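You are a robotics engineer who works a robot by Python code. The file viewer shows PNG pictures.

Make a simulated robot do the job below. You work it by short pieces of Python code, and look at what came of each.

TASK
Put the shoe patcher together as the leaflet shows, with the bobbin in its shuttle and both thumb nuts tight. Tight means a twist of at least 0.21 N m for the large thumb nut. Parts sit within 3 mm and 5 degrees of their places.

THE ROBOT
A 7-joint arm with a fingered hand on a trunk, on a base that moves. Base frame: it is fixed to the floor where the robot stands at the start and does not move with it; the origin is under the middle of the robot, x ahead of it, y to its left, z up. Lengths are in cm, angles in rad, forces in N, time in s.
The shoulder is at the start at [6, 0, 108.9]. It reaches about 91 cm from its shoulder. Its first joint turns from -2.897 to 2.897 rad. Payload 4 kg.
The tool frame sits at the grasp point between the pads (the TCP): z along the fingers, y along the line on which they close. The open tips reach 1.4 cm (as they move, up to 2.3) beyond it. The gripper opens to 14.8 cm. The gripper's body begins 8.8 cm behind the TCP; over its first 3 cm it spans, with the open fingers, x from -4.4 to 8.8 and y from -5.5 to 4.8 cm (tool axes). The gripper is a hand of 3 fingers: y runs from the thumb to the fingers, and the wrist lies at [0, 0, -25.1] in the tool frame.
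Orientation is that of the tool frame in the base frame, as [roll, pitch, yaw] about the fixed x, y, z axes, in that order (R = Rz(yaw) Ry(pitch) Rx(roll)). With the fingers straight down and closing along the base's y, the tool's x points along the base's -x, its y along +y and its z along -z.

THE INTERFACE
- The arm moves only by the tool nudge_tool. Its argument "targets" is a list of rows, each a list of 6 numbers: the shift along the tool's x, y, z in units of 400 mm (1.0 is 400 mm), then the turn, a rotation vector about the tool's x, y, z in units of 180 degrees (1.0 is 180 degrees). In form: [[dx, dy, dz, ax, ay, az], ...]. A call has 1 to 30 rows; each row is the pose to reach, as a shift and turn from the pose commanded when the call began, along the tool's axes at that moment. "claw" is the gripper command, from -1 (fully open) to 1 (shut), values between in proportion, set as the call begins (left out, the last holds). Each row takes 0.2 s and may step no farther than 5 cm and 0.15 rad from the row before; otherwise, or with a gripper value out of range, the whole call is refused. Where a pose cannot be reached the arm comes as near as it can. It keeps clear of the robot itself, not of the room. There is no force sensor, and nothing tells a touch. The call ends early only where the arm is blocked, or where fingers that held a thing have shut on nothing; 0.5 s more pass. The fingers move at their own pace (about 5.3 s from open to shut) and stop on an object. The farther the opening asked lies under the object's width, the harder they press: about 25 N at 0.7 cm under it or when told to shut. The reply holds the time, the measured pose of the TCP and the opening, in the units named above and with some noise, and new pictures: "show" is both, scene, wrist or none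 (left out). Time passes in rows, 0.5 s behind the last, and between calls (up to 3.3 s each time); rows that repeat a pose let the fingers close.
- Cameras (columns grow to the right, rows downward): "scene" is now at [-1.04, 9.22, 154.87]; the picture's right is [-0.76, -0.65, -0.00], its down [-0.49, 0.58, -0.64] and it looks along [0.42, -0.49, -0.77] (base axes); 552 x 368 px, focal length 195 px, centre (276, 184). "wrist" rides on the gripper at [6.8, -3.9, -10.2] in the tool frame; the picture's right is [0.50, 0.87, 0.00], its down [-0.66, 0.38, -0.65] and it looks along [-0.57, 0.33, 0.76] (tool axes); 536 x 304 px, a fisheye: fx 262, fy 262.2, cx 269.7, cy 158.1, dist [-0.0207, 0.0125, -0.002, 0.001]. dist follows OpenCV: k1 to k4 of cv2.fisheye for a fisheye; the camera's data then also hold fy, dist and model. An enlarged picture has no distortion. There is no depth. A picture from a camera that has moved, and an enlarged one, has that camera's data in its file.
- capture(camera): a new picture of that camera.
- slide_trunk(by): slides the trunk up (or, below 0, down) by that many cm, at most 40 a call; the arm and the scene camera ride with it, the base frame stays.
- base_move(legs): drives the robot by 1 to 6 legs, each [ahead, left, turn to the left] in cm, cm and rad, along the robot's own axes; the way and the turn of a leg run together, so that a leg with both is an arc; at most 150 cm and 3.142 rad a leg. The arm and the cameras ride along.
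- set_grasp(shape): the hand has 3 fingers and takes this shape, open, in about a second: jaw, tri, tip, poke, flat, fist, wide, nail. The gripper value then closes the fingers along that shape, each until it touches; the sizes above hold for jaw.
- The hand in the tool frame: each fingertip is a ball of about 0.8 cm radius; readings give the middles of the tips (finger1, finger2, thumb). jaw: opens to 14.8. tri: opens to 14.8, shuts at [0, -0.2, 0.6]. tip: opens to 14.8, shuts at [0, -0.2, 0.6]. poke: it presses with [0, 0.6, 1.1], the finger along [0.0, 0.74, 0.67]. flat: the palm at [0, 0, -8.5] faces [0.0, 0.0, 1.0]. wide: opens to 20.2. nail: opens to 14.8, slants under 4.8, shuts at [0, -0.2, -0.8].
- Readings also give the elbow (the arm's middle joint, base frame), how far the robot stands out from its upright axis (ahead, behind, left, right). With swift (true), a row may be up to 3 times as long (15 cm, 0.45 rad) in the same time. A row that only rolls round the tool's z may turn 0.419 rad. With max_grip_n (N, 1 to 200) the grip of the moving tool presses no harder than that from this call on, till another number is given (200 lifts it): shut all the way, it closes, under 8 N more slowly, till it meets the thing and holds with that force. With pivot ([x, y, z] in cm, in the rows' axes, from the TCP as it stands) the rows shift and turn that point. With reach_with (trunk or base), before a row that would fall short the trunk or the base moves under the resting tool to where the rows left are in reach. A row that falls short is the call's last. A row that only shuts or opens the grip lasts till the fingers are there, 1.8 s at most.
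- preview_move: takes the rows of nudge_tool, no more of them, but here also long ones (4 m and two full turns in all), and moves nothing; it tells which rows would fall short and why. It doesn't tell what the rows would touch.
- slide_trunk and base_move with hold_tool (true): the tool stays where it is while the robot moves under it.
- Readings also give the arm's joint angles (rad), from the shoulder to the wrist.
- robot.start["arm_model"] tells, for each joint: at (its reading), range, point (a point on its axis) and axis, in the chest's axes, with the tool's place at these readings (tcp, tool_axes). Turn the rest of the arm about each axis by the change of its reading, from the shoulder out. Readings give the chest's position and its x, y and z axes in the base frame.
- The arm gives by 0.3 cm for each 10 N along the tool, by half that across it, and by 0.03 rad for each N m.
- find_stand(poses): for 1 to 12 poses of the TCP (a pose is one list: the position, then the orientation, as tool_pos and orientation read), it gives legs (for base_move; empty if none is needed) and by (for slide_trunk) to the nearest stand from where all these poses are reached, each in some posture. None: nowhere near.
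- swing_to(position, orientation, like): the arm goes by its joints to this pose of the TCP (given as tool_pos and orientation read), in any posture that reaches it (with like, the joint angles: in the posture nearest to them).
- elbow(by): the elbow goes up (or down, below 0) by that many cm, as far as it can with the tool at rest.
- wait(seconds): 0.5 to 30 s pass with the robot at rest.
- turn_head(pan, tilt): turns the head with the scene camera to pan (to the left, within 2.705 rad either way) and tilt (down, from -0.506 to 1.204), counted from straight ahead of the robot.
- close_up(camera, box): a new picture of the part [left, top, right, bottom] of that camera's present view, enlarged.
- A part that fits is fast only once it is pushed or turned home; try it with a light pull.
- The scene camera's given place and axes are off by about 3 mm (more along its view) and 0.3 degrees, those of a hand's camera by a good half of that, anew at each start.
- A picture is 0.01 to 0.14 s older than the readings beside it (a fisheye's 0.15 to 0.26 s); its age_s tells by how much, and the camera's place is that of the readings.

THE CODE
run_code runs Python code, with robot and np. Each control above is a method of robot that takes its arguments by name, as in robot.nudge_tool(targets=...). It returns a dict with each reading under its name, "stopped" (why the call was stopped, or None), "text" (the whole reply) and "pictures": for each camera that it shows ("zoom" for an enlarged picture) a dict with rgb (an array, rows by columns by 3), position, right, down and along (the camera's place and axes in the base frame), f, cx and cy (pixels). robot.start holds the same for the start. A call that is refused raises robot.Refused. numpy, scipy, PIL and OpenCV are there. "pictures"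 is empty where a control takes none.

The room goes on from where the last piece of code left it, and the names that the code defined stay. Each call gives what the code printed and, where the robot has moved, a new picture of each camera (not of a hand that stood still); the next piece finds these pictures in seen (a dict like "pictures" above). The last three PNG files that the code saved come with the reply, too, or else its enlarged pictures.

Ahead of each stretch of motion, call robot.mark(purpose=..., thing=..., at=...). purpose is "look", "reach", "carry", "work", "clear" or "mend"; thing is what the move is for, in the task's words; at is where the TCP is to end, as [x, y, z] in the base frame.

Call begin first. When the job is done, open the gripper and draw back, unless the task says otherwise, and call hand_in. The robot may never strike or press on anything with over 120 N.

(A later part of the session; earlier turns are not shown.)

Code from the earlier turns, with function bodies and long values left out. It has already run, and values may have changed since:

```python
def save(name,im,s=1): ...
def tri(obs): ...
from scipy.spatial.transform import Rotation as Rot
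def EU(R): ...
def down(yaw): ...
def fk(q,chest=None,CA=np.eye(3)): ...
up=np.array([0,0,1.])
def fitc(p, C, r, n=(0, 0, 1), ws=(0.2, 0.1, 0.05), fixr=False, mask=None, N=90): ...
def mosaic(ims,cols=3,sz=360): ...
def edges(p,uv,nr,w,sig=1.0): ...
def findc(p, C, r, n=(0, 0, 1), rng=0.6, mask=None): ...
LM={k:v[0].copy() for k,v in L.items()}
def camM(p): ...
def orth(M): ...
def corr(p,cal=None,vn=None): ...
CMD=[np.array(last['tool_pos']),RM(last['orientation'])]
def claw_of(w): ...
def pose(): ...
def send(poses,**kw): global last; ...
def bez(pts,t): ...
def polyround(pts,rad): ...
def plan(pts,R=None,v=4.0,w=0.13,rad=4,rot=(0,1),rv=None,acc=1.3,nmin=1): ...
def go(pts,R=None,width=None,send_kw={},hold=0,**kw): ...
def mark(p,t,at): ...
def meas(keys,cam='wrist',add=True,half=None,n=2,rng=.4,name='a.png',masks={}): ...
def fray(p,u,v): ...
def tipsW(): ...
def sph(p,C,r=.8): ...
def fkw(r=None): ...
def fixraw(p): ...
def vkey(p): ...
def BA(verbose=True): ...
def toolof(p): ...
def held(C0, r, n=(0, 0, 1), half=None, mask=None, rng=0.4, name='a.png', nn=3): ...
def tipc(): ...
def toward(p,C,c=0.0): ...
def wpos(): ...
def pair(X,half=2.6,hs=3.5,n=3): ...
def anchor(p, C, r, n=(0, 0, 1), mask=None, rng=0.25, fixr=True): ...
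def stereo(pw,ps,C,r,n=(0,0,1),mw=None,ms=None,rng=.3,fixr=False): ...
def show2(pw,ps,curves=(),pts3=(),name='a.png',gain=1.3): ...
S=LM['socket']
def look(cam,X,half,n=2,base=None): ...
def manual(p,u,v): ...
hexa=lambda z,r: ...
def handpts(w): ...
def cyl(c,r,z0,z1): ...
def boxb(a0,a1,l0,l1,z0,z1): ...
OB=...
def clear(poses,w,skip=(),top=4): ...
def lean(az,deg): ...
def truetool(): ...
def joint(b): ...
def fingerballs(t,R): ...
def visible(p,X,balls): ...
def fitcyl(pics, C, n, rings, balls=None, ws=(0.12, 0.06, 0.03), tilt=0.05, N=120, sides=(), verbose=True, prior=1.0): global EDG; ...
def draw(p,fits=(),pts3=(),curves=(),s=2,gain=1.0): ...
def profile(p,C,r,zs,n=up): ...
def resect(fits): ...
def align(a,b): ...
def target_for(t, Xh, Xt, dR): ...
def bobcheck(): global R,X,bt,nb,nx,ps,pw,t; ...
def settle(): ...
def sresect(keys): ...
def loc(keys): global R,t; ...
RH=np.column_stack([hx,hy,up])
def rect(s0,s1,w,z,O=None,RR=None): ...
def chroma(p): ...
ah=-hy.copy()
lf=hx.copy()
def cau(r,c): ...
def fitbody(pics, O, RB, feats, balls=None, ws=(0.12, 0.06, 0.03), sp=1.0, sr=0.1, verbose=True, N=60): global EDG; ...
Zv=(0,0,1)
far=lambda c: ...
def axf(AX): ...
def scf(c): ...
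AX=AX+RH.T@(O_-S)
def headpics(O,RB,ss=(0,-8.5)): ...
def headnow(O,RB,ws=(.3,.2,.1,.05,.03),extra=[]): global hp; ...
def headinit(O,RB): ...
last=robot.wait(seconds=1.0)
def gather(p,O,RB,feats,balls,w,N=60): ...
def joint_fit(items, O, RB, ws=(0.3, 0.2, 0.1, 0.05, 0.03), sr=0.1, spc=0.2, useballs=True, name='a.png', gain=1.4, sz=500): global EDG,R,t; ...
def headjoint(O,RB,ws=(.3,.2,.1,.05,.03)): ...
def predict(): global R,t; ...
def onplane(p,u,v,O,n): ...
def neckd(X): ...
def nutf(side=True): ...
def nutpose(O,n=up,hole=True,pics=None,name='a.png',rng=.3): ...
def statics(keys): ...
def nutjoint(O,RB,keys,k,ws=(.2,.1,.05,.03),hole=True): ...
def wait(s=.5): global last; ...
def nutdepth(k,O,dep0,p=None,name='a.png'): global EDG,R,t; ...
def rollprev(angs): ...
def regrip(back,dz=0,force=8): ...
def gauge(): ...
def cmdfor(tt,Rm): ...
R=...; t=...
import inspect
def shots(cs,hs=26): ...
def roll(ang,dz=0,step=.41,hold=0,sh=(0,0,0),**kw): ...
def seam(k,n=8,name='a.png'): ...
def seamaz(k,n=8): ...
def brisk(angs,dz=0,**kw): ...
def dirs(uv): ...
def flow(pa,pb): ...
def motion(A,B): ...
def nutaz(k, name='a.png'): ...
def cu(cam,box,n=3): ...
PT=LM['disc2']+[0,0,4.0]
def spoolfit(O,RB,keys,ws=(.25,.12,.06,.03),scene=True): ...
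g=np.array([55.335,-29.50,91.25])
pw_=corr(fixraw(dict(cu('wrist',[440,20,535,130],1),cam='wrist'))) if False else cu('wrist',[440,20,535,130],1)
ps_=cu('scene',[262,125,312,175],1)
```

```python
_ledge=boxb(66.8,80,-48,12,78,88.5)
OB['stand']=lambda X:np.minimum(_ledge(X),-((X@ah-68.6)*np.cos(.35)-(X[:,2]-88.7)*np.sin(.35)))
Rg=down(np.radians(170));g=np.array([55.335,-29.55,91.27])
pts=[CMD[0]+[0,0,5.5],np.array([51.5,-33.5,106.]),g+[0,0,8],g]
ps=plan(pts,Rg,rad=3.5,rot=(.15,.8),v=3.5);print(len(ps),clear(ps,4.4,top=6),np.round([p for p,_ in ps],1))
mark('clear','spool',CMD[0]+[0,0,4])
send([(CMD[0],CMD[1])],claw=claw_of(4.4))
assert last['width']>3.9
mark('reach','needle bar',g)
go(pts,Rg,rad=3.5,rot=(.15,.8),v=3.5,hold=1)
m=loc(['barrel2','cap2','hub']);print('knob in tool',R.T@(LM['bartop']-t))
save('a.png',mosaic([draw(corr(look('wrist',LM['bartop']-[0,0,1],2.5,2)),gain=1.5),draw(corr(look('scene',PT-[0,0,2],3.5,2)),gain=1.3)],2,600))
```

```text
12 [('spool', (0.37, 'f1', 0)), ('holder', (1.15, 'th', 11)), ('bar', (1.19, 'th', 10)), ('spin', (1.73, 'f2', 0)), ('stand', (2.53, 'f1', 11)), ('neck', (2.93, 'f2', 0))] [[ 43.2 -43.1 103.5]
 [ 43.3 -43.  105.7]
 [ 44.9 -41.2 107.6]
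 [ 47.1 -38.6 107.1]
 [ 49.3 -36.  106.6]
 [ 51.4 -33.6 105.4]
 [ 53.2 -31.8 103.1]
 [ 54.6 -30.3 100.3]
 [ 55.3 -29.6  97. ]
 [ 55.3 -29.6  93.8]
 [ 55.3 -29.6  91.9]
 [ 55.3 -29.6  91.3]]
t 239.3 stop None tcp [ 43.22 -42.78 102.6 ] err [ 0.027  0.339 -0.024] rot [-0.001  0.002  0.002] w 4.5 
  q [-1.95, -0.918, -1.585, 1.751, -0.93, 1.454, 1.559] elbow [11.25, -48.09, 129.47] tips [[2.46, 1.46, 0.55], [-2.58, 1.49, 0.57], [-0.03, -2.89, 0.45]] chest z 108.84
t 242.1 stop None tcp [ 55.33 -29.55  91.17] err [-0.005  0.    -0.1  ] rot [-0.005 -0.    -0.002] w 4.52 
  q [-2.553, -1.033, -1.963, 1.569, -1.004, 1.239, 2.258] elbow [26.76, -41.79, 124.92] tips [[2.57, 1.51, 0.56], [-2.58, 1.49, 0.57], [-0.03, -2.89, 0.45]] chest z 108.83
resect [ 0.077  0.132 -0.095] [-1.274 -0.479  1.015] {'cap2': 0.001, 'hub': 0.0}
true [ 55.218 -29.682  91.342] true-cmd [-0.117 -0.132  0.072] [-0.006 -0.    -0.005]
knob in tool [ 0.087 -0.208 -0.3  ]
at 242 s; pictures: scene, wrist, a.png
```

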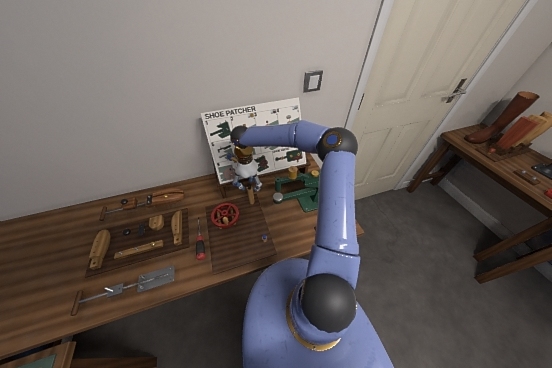

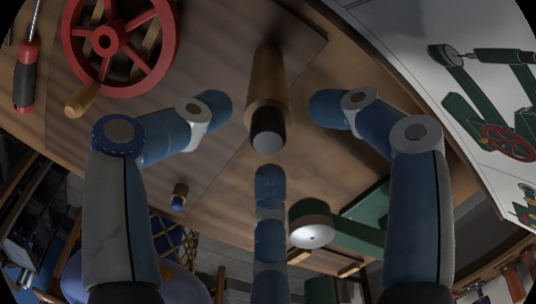

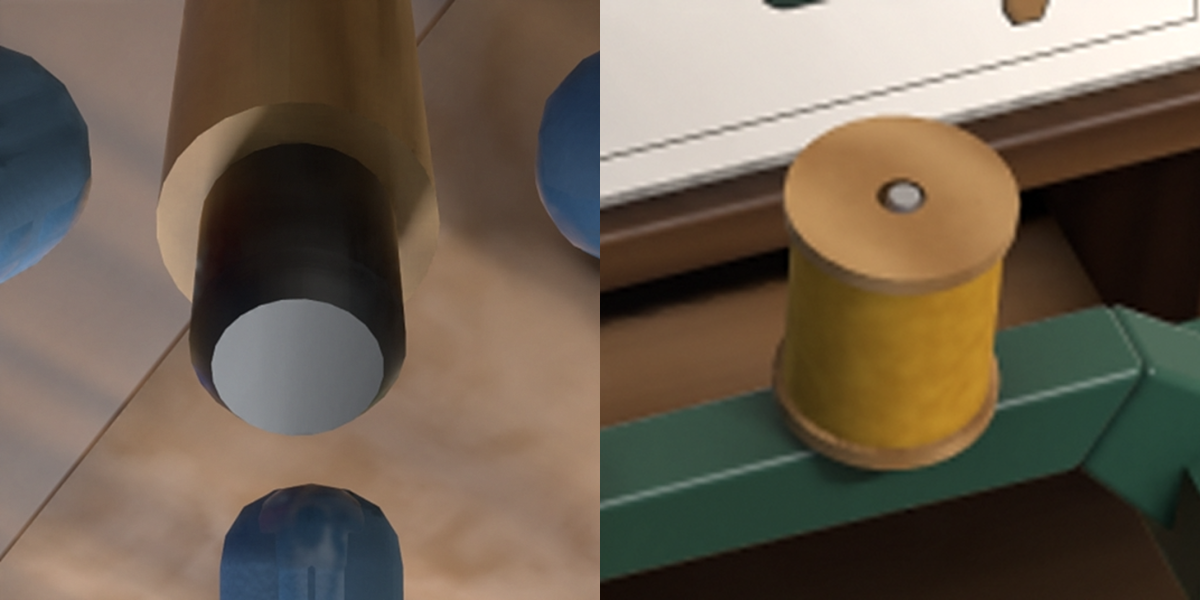

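```python
p=corr(look('wrist',LM['bartop']-[0,0,1],2.2,3))
f=findc(p,LM['bartop'],.7,up,rng=.3);print(f['C'],f['r'],f['res'])
KNOB=[('c',(0,0,0),Zv,.67,None),('s',(0,0,-2.0),(0,0,-.7),.895),('c',(0,0,-2.1),Zv,.895,.2)]
f2=findc(p,LM['holder'],1.3,up,rng=.3);print(f2['C'],f2['r'],f2['res'])
KNOB[0]=('c',(0,0,0),Zv,f['r'],None)
OK_,RK=fitbody([p],f['C'],np.eye(3),KNOB,None,ws=(.08,.04,.03));print(RK[:,2],R.T@(OK_-t),R.T@(f['C']-t))
save('a.png',draw(p,[f2],gain=1.6))
PWH=corr(look('wrist',LM['hub']-[0,0,1],7.5,3));save('b.png',draw(PWH,gain=1.5))
PPIN2=corr(look('wrist',LM['pinholder'],2.5,3))
```

```text
[ 55.33  -29.513  91.654] 0.7007454490144622 0.0014808118023081607
[ 55.327 -29.513  89.548] 1.300754989670907 0.0023924821472763105
body [ 55.343 -29.508  91.673] d [0.013 0.005 0.018] rot [ 0.002 -0.002  0.   ] n [102] med 0.26 sd [0.008 0.003 0.012 0.002 0.002 0.1  ]
[-0.002 -0.002  1.   ] [ 0.092 -0.191 -0.332] [ 0.08  -0.184 -0.314]
at 242 s; pictures: a.png, b.png
```

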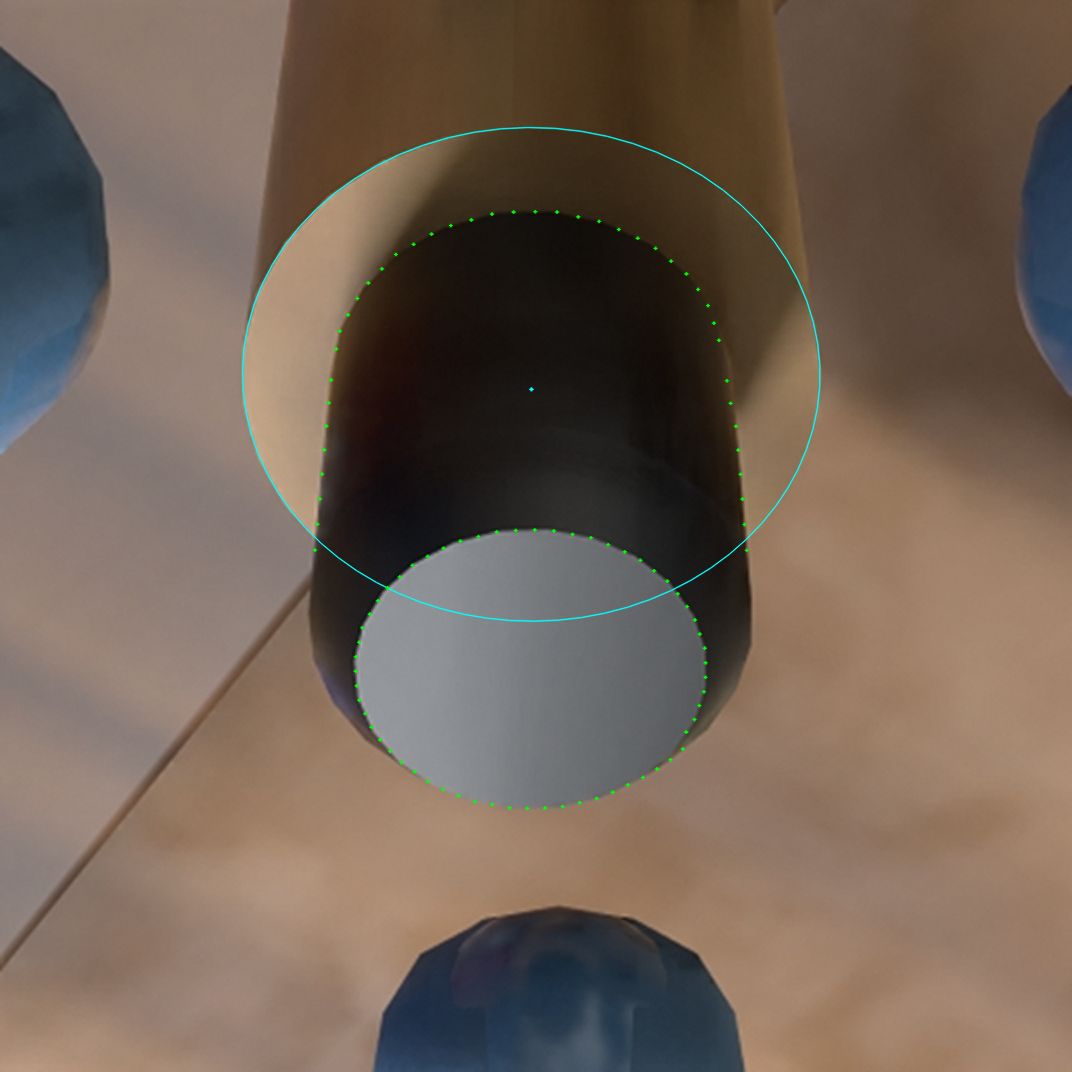

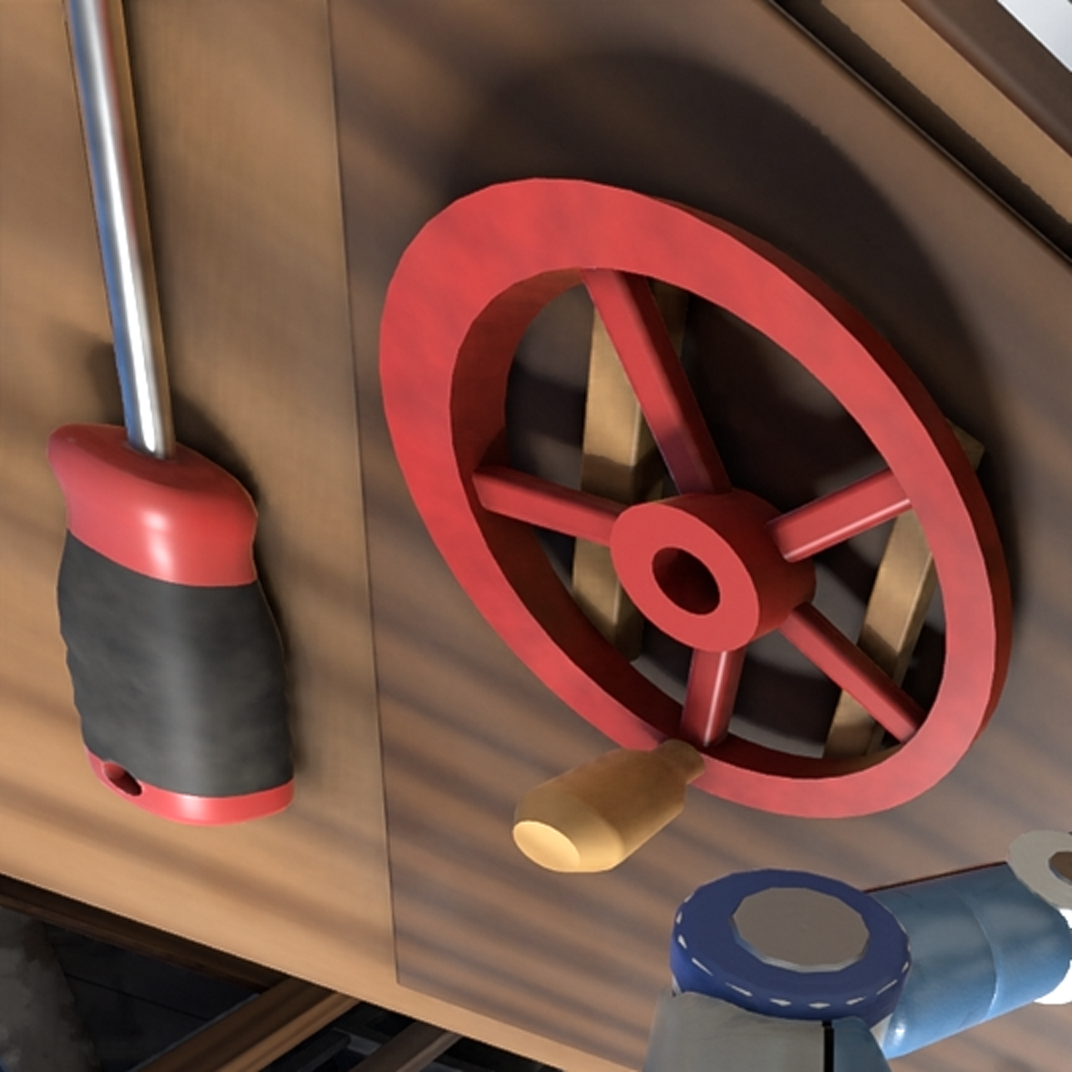

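```python
c=CMD[0]+CMD[1]@[-.02,-.22,.06]
send([(c,CMD[1]),(c,CMD[1])],claw=1,max_grip_n=6)
send([(c,CMD[1])],claw=1,max_grip_n=6)
m=loc(['cap2','hub','holder'])
p=corr(look('wrist',LM['bartop']-[0,0,1],2.2,3))
OK_,RK=fitbody([p],OK_,np.eye(3),KNOB,fingerballs(t,R),ws=(.15,.08,.04,.03));print(RK[:,2],R.T@(OK_-t));save('a.png',draw(p,gain=1.6))
```

```text
t 243.0 stop None tcp [ 55.44 -29.28  91.05] err [ 0.086  0.05  -0.16 ] rot [-0.003 -0.003 -0.002] w 2.94 
  q [-2.557, -1.033, -1.963, 1.569, -1.002, 1.237, 2.262] elbow [26.62, -41.57, 125.14] tips [[1.86, 1.11, 0.56], [-1.92, 1.01, 0.58], [0.01, -2.3, 0.6]] chest z 108.83
t 243.8 stop None tcp [ 55.43 -29.28  91.08] err [ 0.076  0.05  -0.13 ] rot [-0.003 -0.003 -0.002] w 1.31 
  q [-2.557, -1.033, -1.962, 1.569, -1.002, 1.237, 2.262] elbow [26.62, -41.57, 125.14] tips [[1.22, 0.75, 0.61], [-1.24, 0.84, 0.6], [0.04, -1.4, 0.54]] chest z 108.83
resect [0.114 0.159 0.08 ] [-1.859  0.123  0.812] {'cap2': 0.0, 'hub': 0.001, 'holder': 0.001}
true [ 55.203 -29.484  91.237] true-cmd [-0.151 -0.154  0.027] [-0.006 -0.002 -0.004]
body [ 55.318 -29.465  91.682] d [-0.025  0.043  0.009] rot [-0.    -0.002 -0.001] n [75] med 0.21 sd [0.009 0.004 0.013 0.003 0.002 0.1  ]
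[-0.002  0.     1.   ] [ 0.111 -0.036 -0.445]
at 244 s; pictures: scene, wrist, a.png
```

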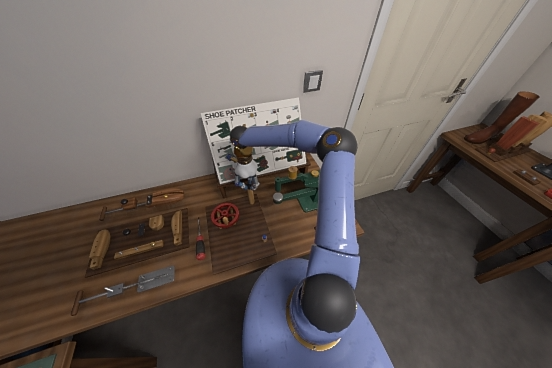

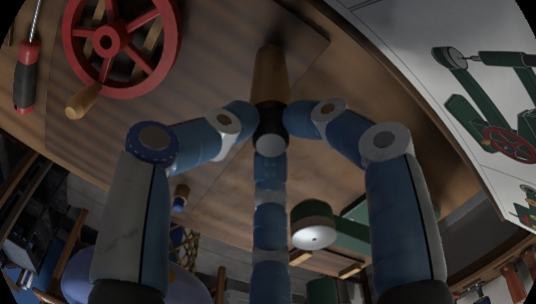

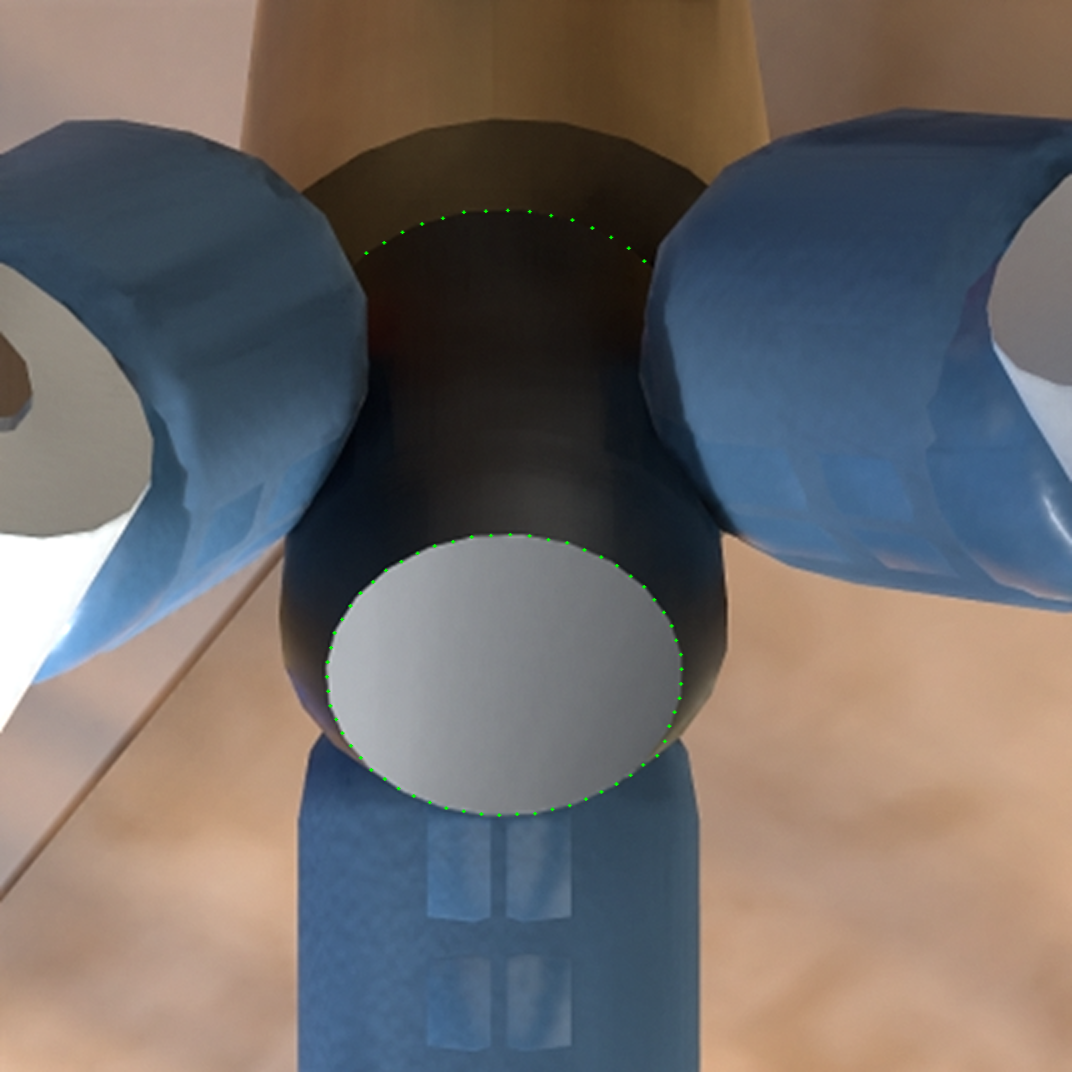

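```python
c=LM['barrel2']+[.03,.05,13.2]
mark('carry','needle bar',LM['barrel2']+[0,0,1.65])
pts=[CMD[0]+[0,0,17.5],c+[2.2,1.7,1.2],c]
ps=plan(pts,rad=5,v=3,acc=.9);print(np.round([p for p,_ in ps],1));print(send(ps,preview=True))
go(pts,rad=5,v=3,acc=.9,hold=1)
m=loc(['barrel2','studR','studF'])
ps_=[corr(look(cm,LM['barrel2']+[0,0,6.],8,2)) for cm in('wrist','scene')];save('a.png',mosaic([draw(p,gain=1.3) for p in ps_],2,700))
```

```text
[[ 55.4 -29.3  91.8]
 [ 55.4 -29.3  93.3]
 [ 55.4 -29.3  95.5]
 [ 55.4 -29.3  98.4]
 [ 55.4 -29.3 101.2]
 [ 55.3 -29.3 104. ]
 [ 54.9 -29.7 106.8]
 [ 53.8 -30.6 109.2]
 [ 52.  -32.  110.9]
 [ 50.  -33.5 112.2]
 [ 47.9 -35.1 113.1]
 [ 46.2 -36.4 113.3]
 [ 45.2 -37.2 113. ]
 [ 44.9 -37.4 112.9]]
every row is in reach
fingertips at the last pose, as now bent (base frame): [[46.1, -38.2, 112.2], [43.5, -37.8, 112.2], [45.2, -35.8, 112.2]]
t 247.1 stop None tcp [ 45.04 -37.49 112.78] err [ 0.142 -0.05  -0.098] rot [-0.003 -0.003 -0.   ] w 1.49 
  q [-2.058, -0.709, -1.552, 1.562, -0.714, 1.588, 1.979] elbow [12.95, -42.2, 134.33] tips [[1.32, 0.75, 0.59], [-1.28, 0.74, 0.46], [0.04, -1.4, 0.54]] chest z 108.8
resect [-0.066  0.143  0.112] [-0.118 -0.892  1.213] {'barrel2': 0.0}
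true [ 44.738 -37.457 112.83 ] true-cmd [-0.159 -0.017 -0.048] [-0.003 -0.002 -0.003]
at 247 s; pictures: scene, wrist, a.png
```

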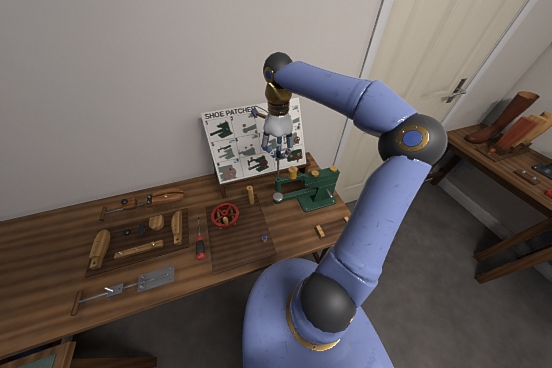

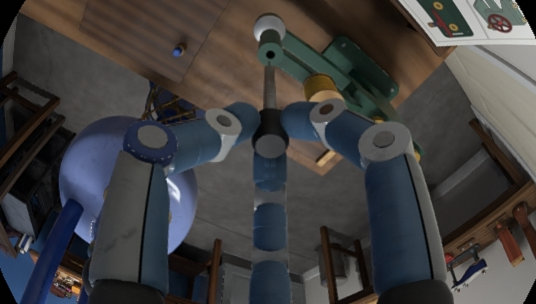

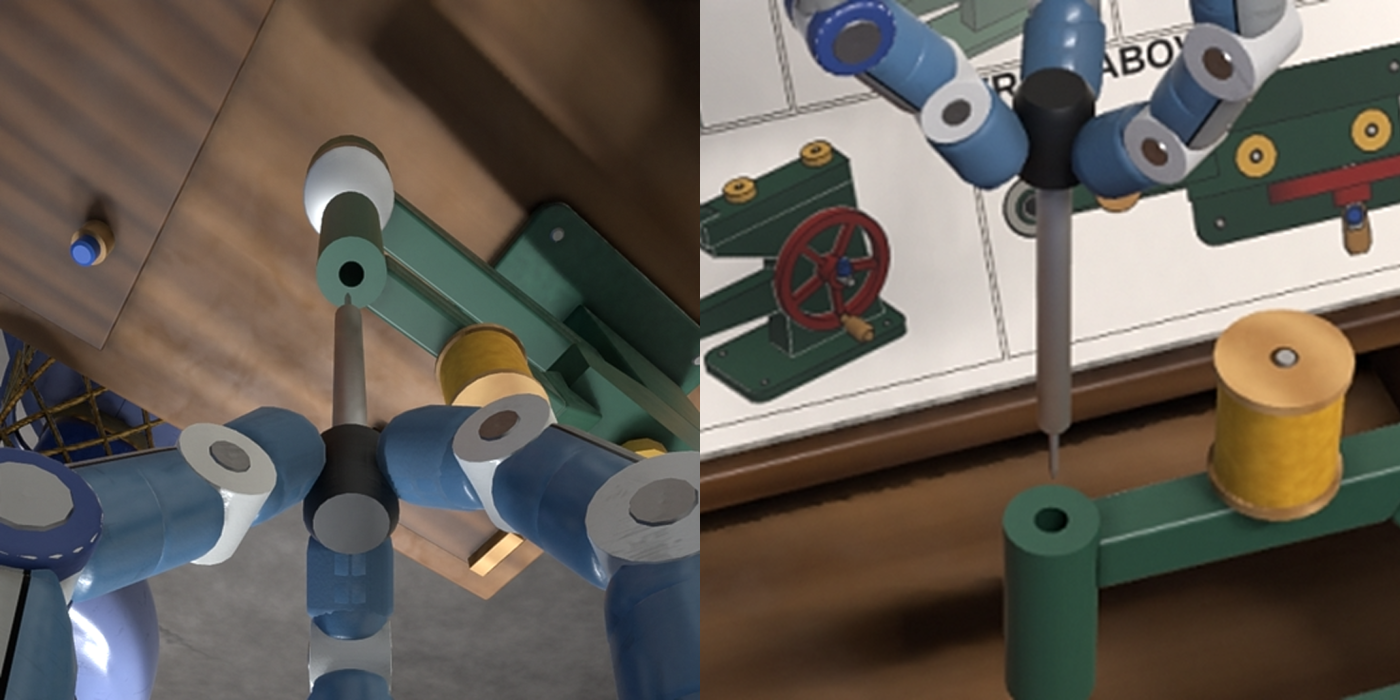

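```python
sresect(['hub','cap2','barrel2'])
BAR=[KNOB[0],('s',(0,0,-3.6),(0,0,-9.3),.39),('s',(0,0,-11.),(0,0,-11.5),.1,'scene')]
def barfit(O,RB,keys,ws=(.2,.1,.05,.03),F=None):
    F=F or BAR;n=RB[:,2]
    it=[(corr(look('wrist',O-n*.5,1.6,3)),F[:1],True),(corr(look('wrist',O-n*6.5,2.4,3)),F[1:],True),(corr(look('scene',O-n*7,4.2,3)),F[1:],True)]
    O,RB=joint_fit(it+statics(keys),O,RB,ws,sz=480)
    n=RB[:,2];print('bar end-hole',O-10.1*n-LM['barrel2'],'axis',n,'in tool',R.T@(O-t));return O,RB
OK_,RK=barfit(t+R@[.11,0,-.44],np.eye(3),['barrel2','pinholder'])
```

```text
scene shift [0.014 0.001 0.082] res 0.008
joint d [-0.033  0.039 -0.028] rot [-0.001  0.012 -0.005] cam [-0.035  0.123  0.234] [0.408 0.208 5.485] sd [0.007 0.005 0.026 0.001 0.001 0.1  ] 
  n [60, 68, 84, 60, 49] med [0.21, 1.29, 0.71, 0.11, 0.68] true-cmd [-0.209 -0.034 -0.163]
bar end-hole [-0.179  0.049  3.465] axis [0.012 0.001 1.   ] in tool [ 0.117 -0.059 -0.527]
at 247 s; pictures: a.png
```

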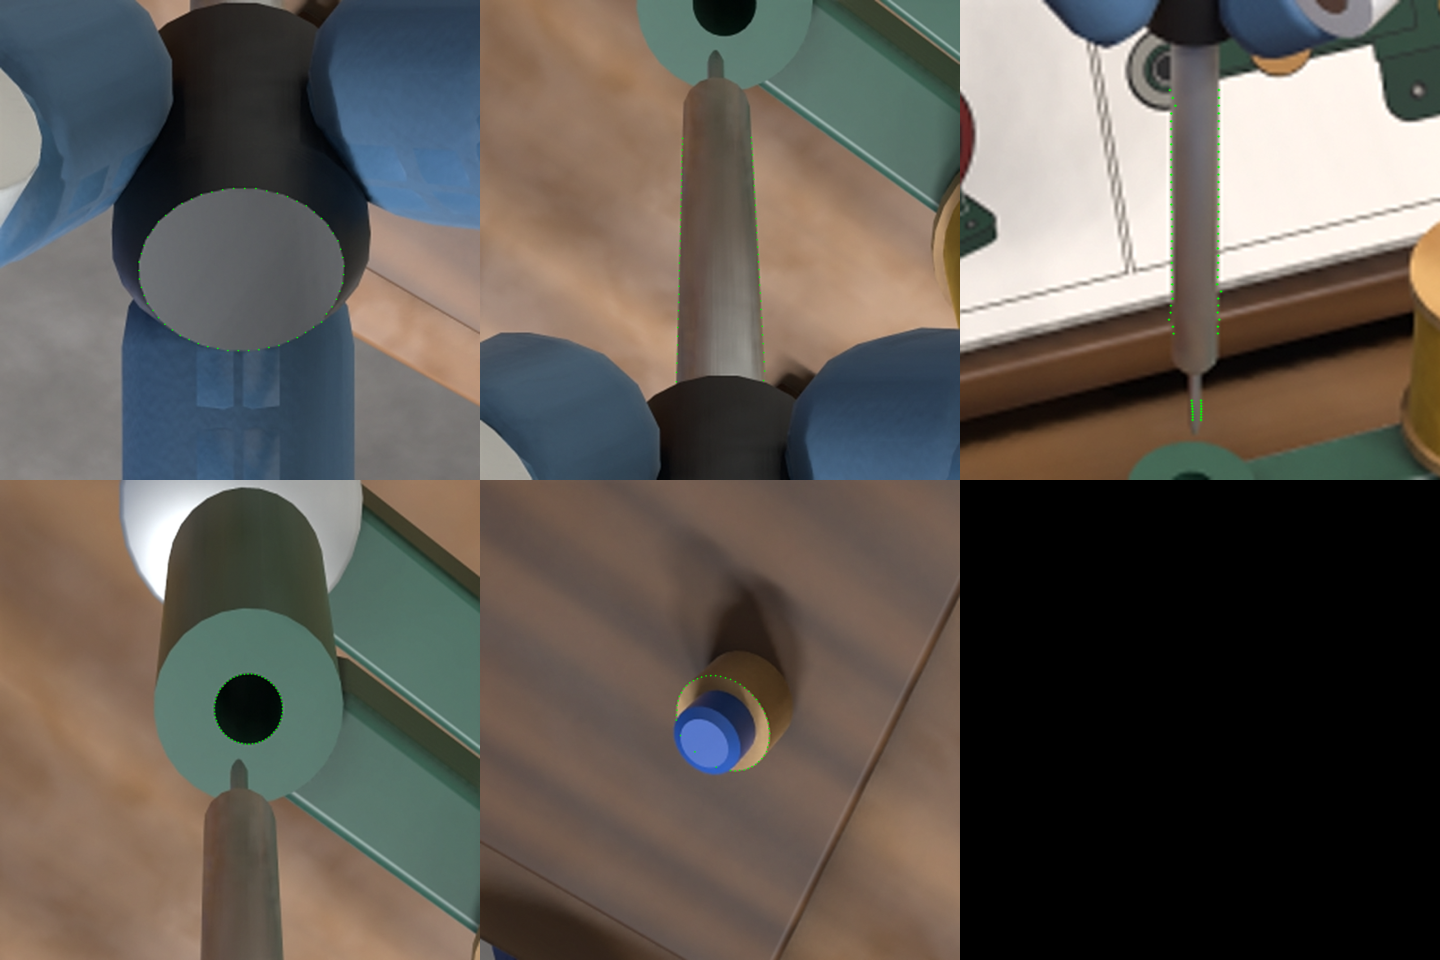

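```python
BAR=[KNOB[0],('s',(0,0,-3.6),(0,0,-9.3),.398),('s',(0,0,-11.),(0,0,-11.5),.1,'scene')]
OK_,RK=barfit(OK_,RK,['barrel2','pinholder'],ws=(.06,.03))
n=RK[:,2];dR=align(n,up);Xe=OK_-10.1*n
c1,R1=target_for(t,Xe,LM['barrel2']+[0,0,2.3],dR);print(c1-CMD[0])
c0,R0_=CMD[0].copy(),CMD[1].copy()
ps=[(np.r_[c1[:2],c0[2]-.5],R1)]+[(c1-[0,0,z],R1) for z in(0,.9,1.7,2.15,2.6,3.2,3.8,3.8)]
send(ps);m=loc(['pinholder','studR'])
F2=[KNOB[0],('s',(0,0,-3.6),(0,0,-8.),.398)]
OK_,RK=barfit(t+R@[.117,-.059,-.52],np.eye(3),['pinholder','s2'],F=F2)
```

```text
joint d [-0.     0.006  0.019] rot [-0.     0.001  0.   ] cam [-0.047  0.134  0.204] [0.041 0.393 5.261] sd [0.006 0.005 0.025 0.001 0.001 0.1  ] 
  n [60, 67, 83, 60, 48] med [0.22, 0.35, 0.24, 0.15, 0.56] true-cmd [-0.201 -0.025 -0.132]
bar end-hole [-0.185  0.053  3.484] axis [0.013 0.001 1.   ] in tool [ 0.11  -0.054 -0.516]
[ 0.062 -0.06  -1.185]
t 249.1 stop None tcp [ 45.09 -37.44 107.81] err [ 0.131  0.06  -0.083] rot [-0.002 -0.    -0.004] w 1.49 
  q [-2.039, -0.742, -1.597, 1.689, -0.752, 1.454, 2.014] elbow [12.49, -43.41, 133.42] tips [[1.32, 0.75, 0.59], [-1.28, 0.74, 0.46], [0.04, -1.4, 0.54]] chest z 108.8
resect [0.018 0.098 0.043] [-0.487 -0.733 -4.714] {'pinholder': 0.0}
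true [ 44.957 -37.502 107.864] true-cmd [-0.003 -0.002 -0.029] [-0.003  0.     0.001]
joint d [-0.11  -0.075 -0.043] rot [ 0.001  0.002 -0.001] cam [0.093 0.187 0.156] [ 1.03   0.217 -0.209] sd [0.021 0.016 0.016 0.001 0.002 0.1  ] 
  n [60, 52, 49, 48, 34] med [0.18, 0.27, 0.62, 0.34, 0.56] true-cmd [-0.109 -0.073 -0.07 ]
bar end-hole [ 0.077 -0.033 -1.435] axis [ 0.002 -0.001  1.   ] in tool [ 0.114 -0.056 -0.518]
at 250 s; pictures: scene, wrist, a.png
```

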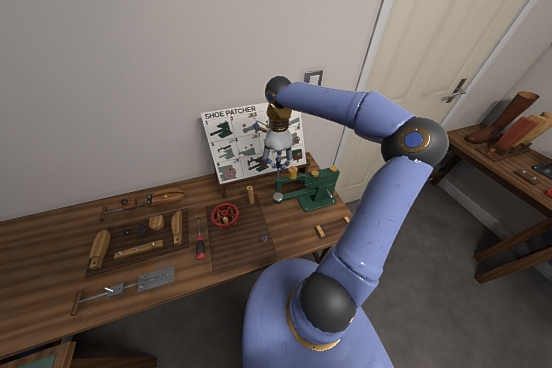

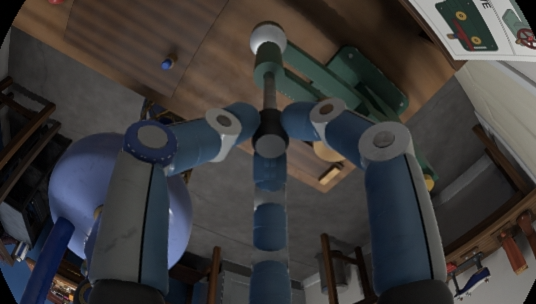

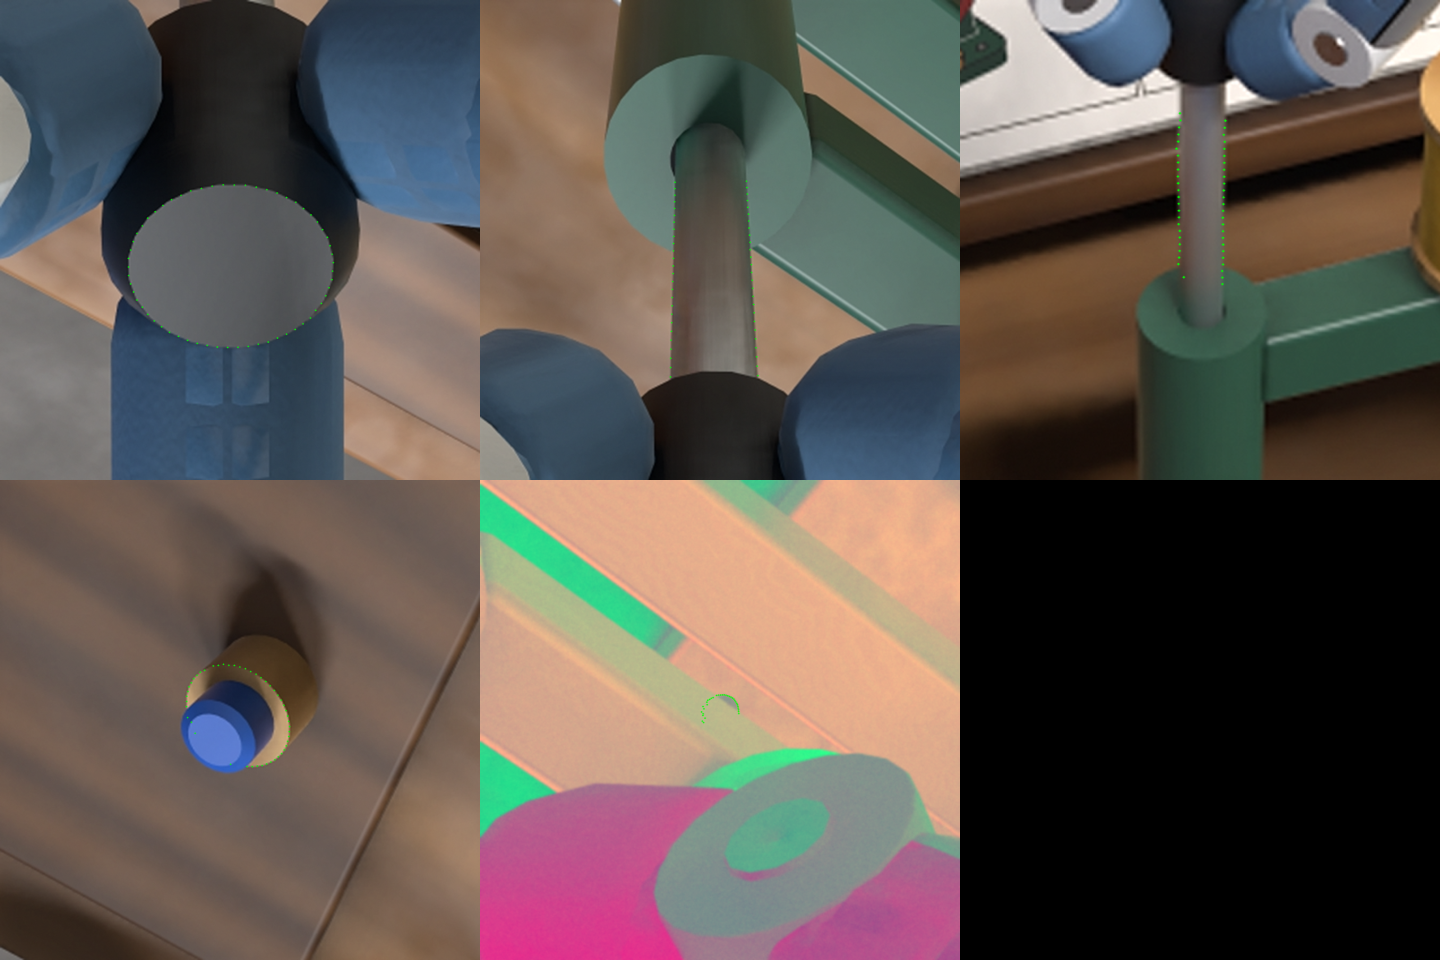

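```python
c0=CMD[0].copy();e0=fkw()[0]-CMD[0]
send([(c0+[-.03,.02,-z],CMD[1]) for z in(.6,1.7,3.,4.3,5.4,6.2,6.65,6.85,6.85)]);print(fkw()[0]-CMD[0]-e0)
settle();m=loc(['pinholder'])
ps_=[corr(look(cm,X,hf,3)) for cm,X,hf in(('wrist',LM['barrel2']+[0,0,.3],2.5),('scene',LM['barrel2']+[0,0,.5],3),('scene',LM['cap2']+[0,0,2],3))];save('a.png',mosaic([draw(p,gain=1.4) for p in ps_],3,500))
```

```text
t 251.4 stop None tcp [ 44.93 -37.33 101.14] err [0.001 0.15  0.097] rot [-0.002 -0.    -0.004] w 1.59 
  q [-2.059, -0.805, -1.684, 1.817, -0.838, 1.307, 2.077] elbow [13.08, -44.89, 131.88] tips [[1.32, 0.68, 0.52], [-1.22, 0.76, 0.53], [-0.03, -1.4, 0.45]] chest z 108.6
[-0.008  0.188  0.028]
resect [0.046 0.078 0.043] [-0.522 -0.401 -5.122] {'pinholder': 0.0}
true [ 44.846 -37.437 101.135] true-cmd [-0.084  0.043  0.091] [-0.003 -0.001  0.001]
at 251 s; pictures: scene, wrist, a.png
```

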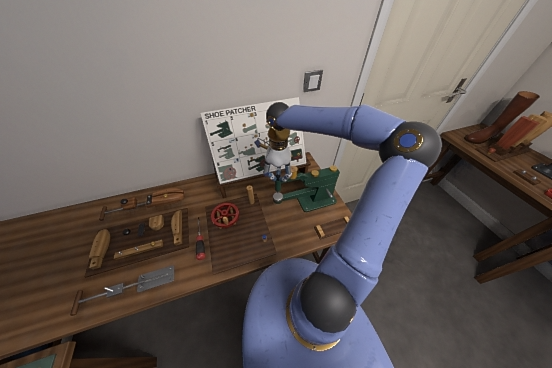

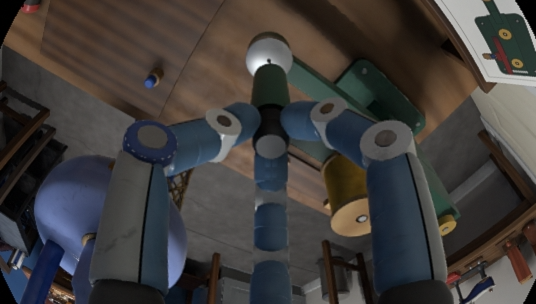

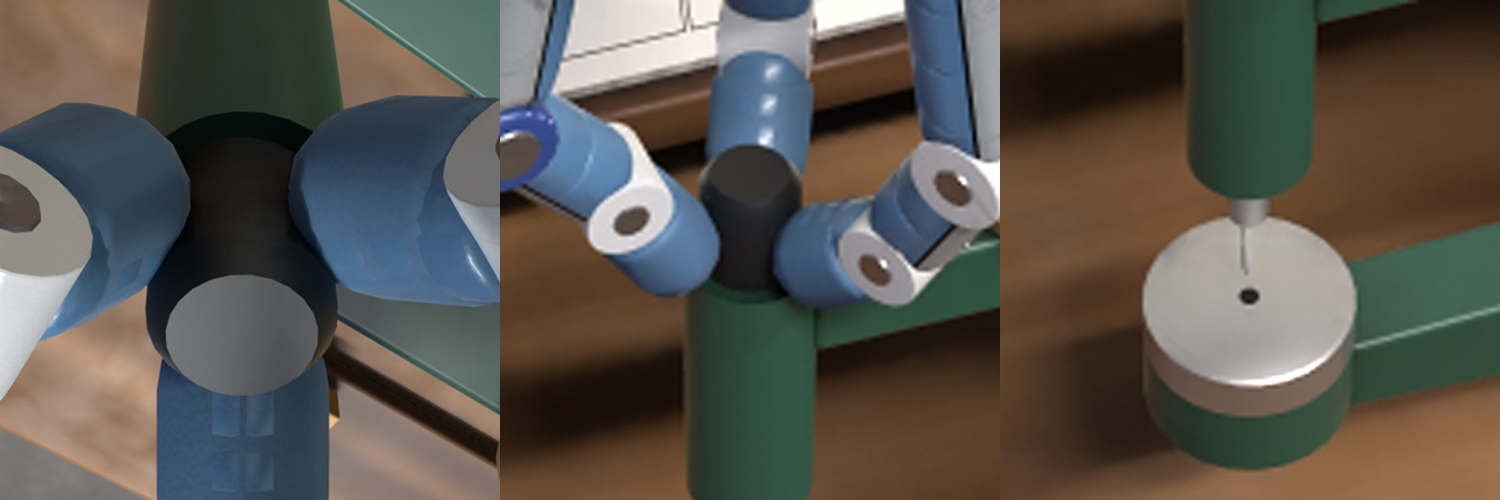

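```python
p=corr(look('wrist',LM['barrel2']+[0,0,1],2.0,4));q=corr(look('scene',LM['barrel2']+[0,0,1],2.5,4))
cb=RH.T@(LM['barrel2']-S)
BT=[('c',cb,Zv,1.2,.3),('s',cb-[0,0,1],cb-[0,0,5],1.2)]
OK_,RK=joint_fit([(p,KNOB,True),(q,KNOB,True),(p,BT,False)]+statics(['pinholder']),LM['barrel2']+[0,0,2.1],np.eye(3),ws=(.15,.08,.04,.03),sr=.01,gain=2.)
print('knob bottom - barrel top',OK_-2.1*RK[:,2]-LM['barrel2'],RK[:,2],R.T@(OK_-t))
PSH=corr(look('scene',LM['hub']-[0,0,0],7.5,3));save('b.png',draw(PSH,gain=1.4))
```

```text
joint d [0.045 0.01  0.068] rot [-0.003 -0.006  0.   ] cam [0.117 0.254 0.003] [-1.063  2.026  0.751] sd [0.003 0.004 0.005 0.003 0.002 0.01 ] 
  n [75, 73, 23, 51] med [0.22, 0.48, 1.73, 0.27] true-cmd [-0.155 -0.028  0.222]
knob bottom - barrel top [0.057 0.003 0.068] [-0.006  0.003  1.   ] [ 0.141 -0.052 -0.579]
at 251 s; pictures: a.png, b.png
```

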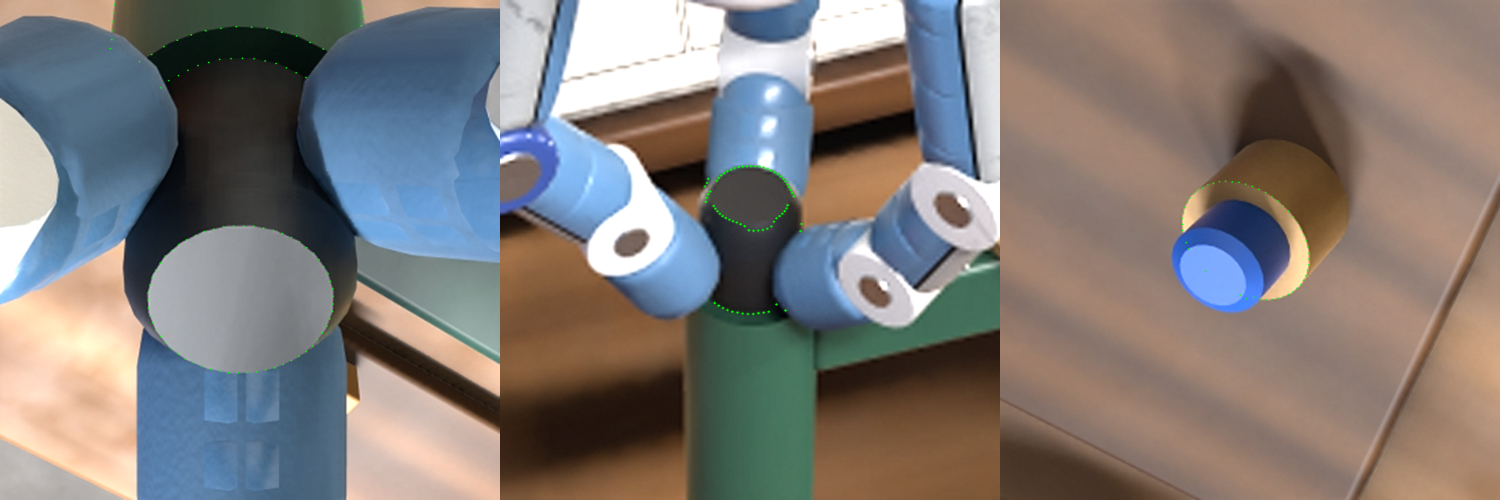

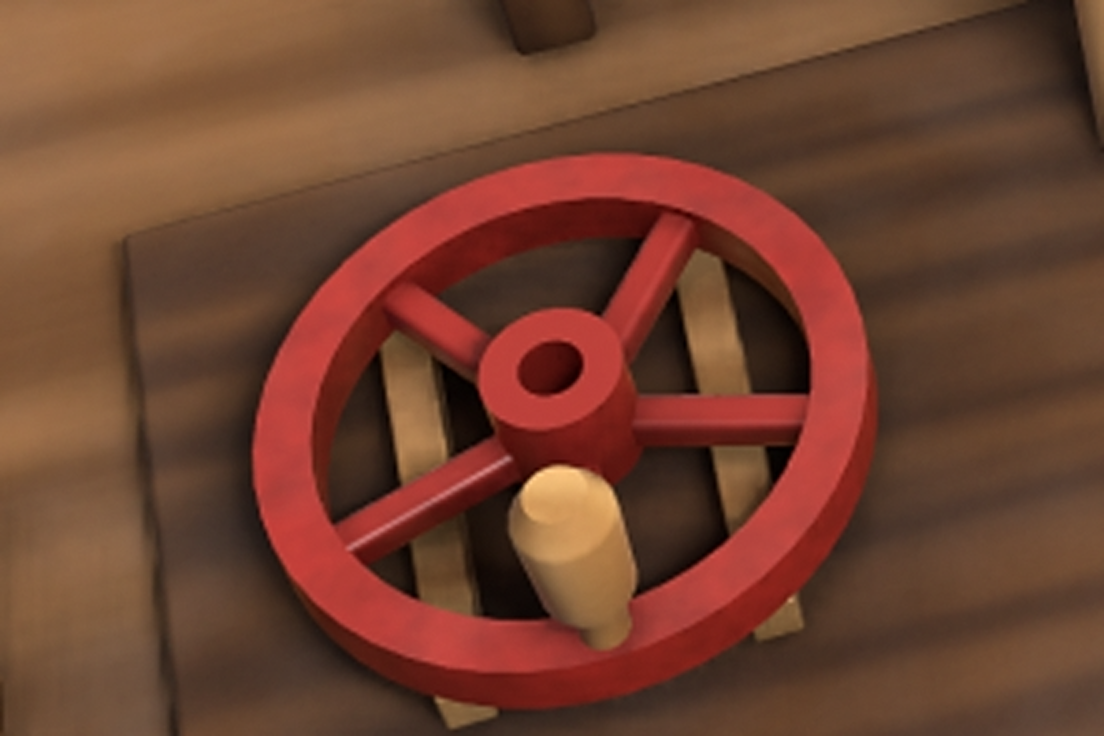

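```python
HUB=LM['hub'].copy()
for nm,C,r in(('hub',HUB,1.4),('rim out',HUB-[0,0,1.2],6.0),('rim in',HUB-[0,0,1.2],4.9)):
    print(nm);stereo(PWH,PSH,C,r,rng=.15)
X,res=tri([(PWH,546/2,847/2),(PSH,556/2,495/2)]);print('crank top',X-HUB,np.degrees(np.arctan2(*(X-HUB)[1::-1])),np.hypot(*(X-HUB)[:2]),res)
Rg=down(np.radians(194.3));Pit=Rot.from_rotvec(-lf*np.pi/2).as_matrix();Rh=Pit@Rg;print(Rh[:,2],ah)
AXE=S+RH@AX;print(AXE)
gW=HUB+[0,0,-1.2-.5+.6];fin=AXE+ah*(4.6-1.5);pre=fin-ah*6
P6=lambda p,Rm:[*map(float,p),*map(float,EU(Rm))]
print(robot.find_stand(poses=[P6(pre,Rh),P6(fin,Rh)])['text'])
print(robot.find_stand(poses=[P6(gW,Rg),P6(pre,Rh),P6(fin,Rh)])['text'])
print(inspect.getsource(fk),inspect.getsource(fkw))
```

```text
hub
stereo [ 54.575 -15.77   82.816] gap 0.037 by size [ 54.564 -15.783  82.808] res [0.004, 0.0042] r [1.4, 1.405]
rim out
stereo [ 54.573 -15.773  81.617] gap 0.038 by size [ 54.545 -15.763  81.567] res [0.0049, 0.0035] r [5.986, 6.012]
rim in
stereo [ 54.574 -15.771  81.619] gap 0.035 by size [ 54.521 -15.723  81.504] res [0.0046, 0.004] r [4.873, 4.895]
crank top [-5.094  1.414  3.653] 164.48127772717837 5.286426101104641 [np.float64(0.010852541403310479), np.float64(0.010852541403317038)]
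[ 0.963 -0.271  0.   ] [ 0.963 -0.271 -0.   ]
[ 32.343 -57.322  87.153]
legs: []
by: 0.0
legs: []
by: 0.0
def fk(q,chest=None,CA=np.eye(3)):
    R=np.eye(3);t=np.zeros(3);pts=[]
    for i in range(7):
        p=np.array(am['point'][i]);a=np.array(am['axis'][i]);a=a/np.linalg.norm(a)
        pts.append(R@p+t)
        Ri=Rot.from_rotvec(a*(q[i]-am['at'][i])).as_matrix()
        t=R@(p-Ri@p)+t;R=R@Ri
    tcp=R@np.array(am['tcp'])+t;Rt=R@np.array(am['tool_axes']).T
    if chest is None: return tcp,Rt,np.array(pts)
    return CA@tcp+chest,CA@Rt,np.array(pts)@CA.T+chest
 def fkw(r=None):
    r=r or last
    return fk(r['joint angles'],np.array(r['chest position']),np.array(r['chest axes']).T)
at 251 s; pictures: scene, wrist
```

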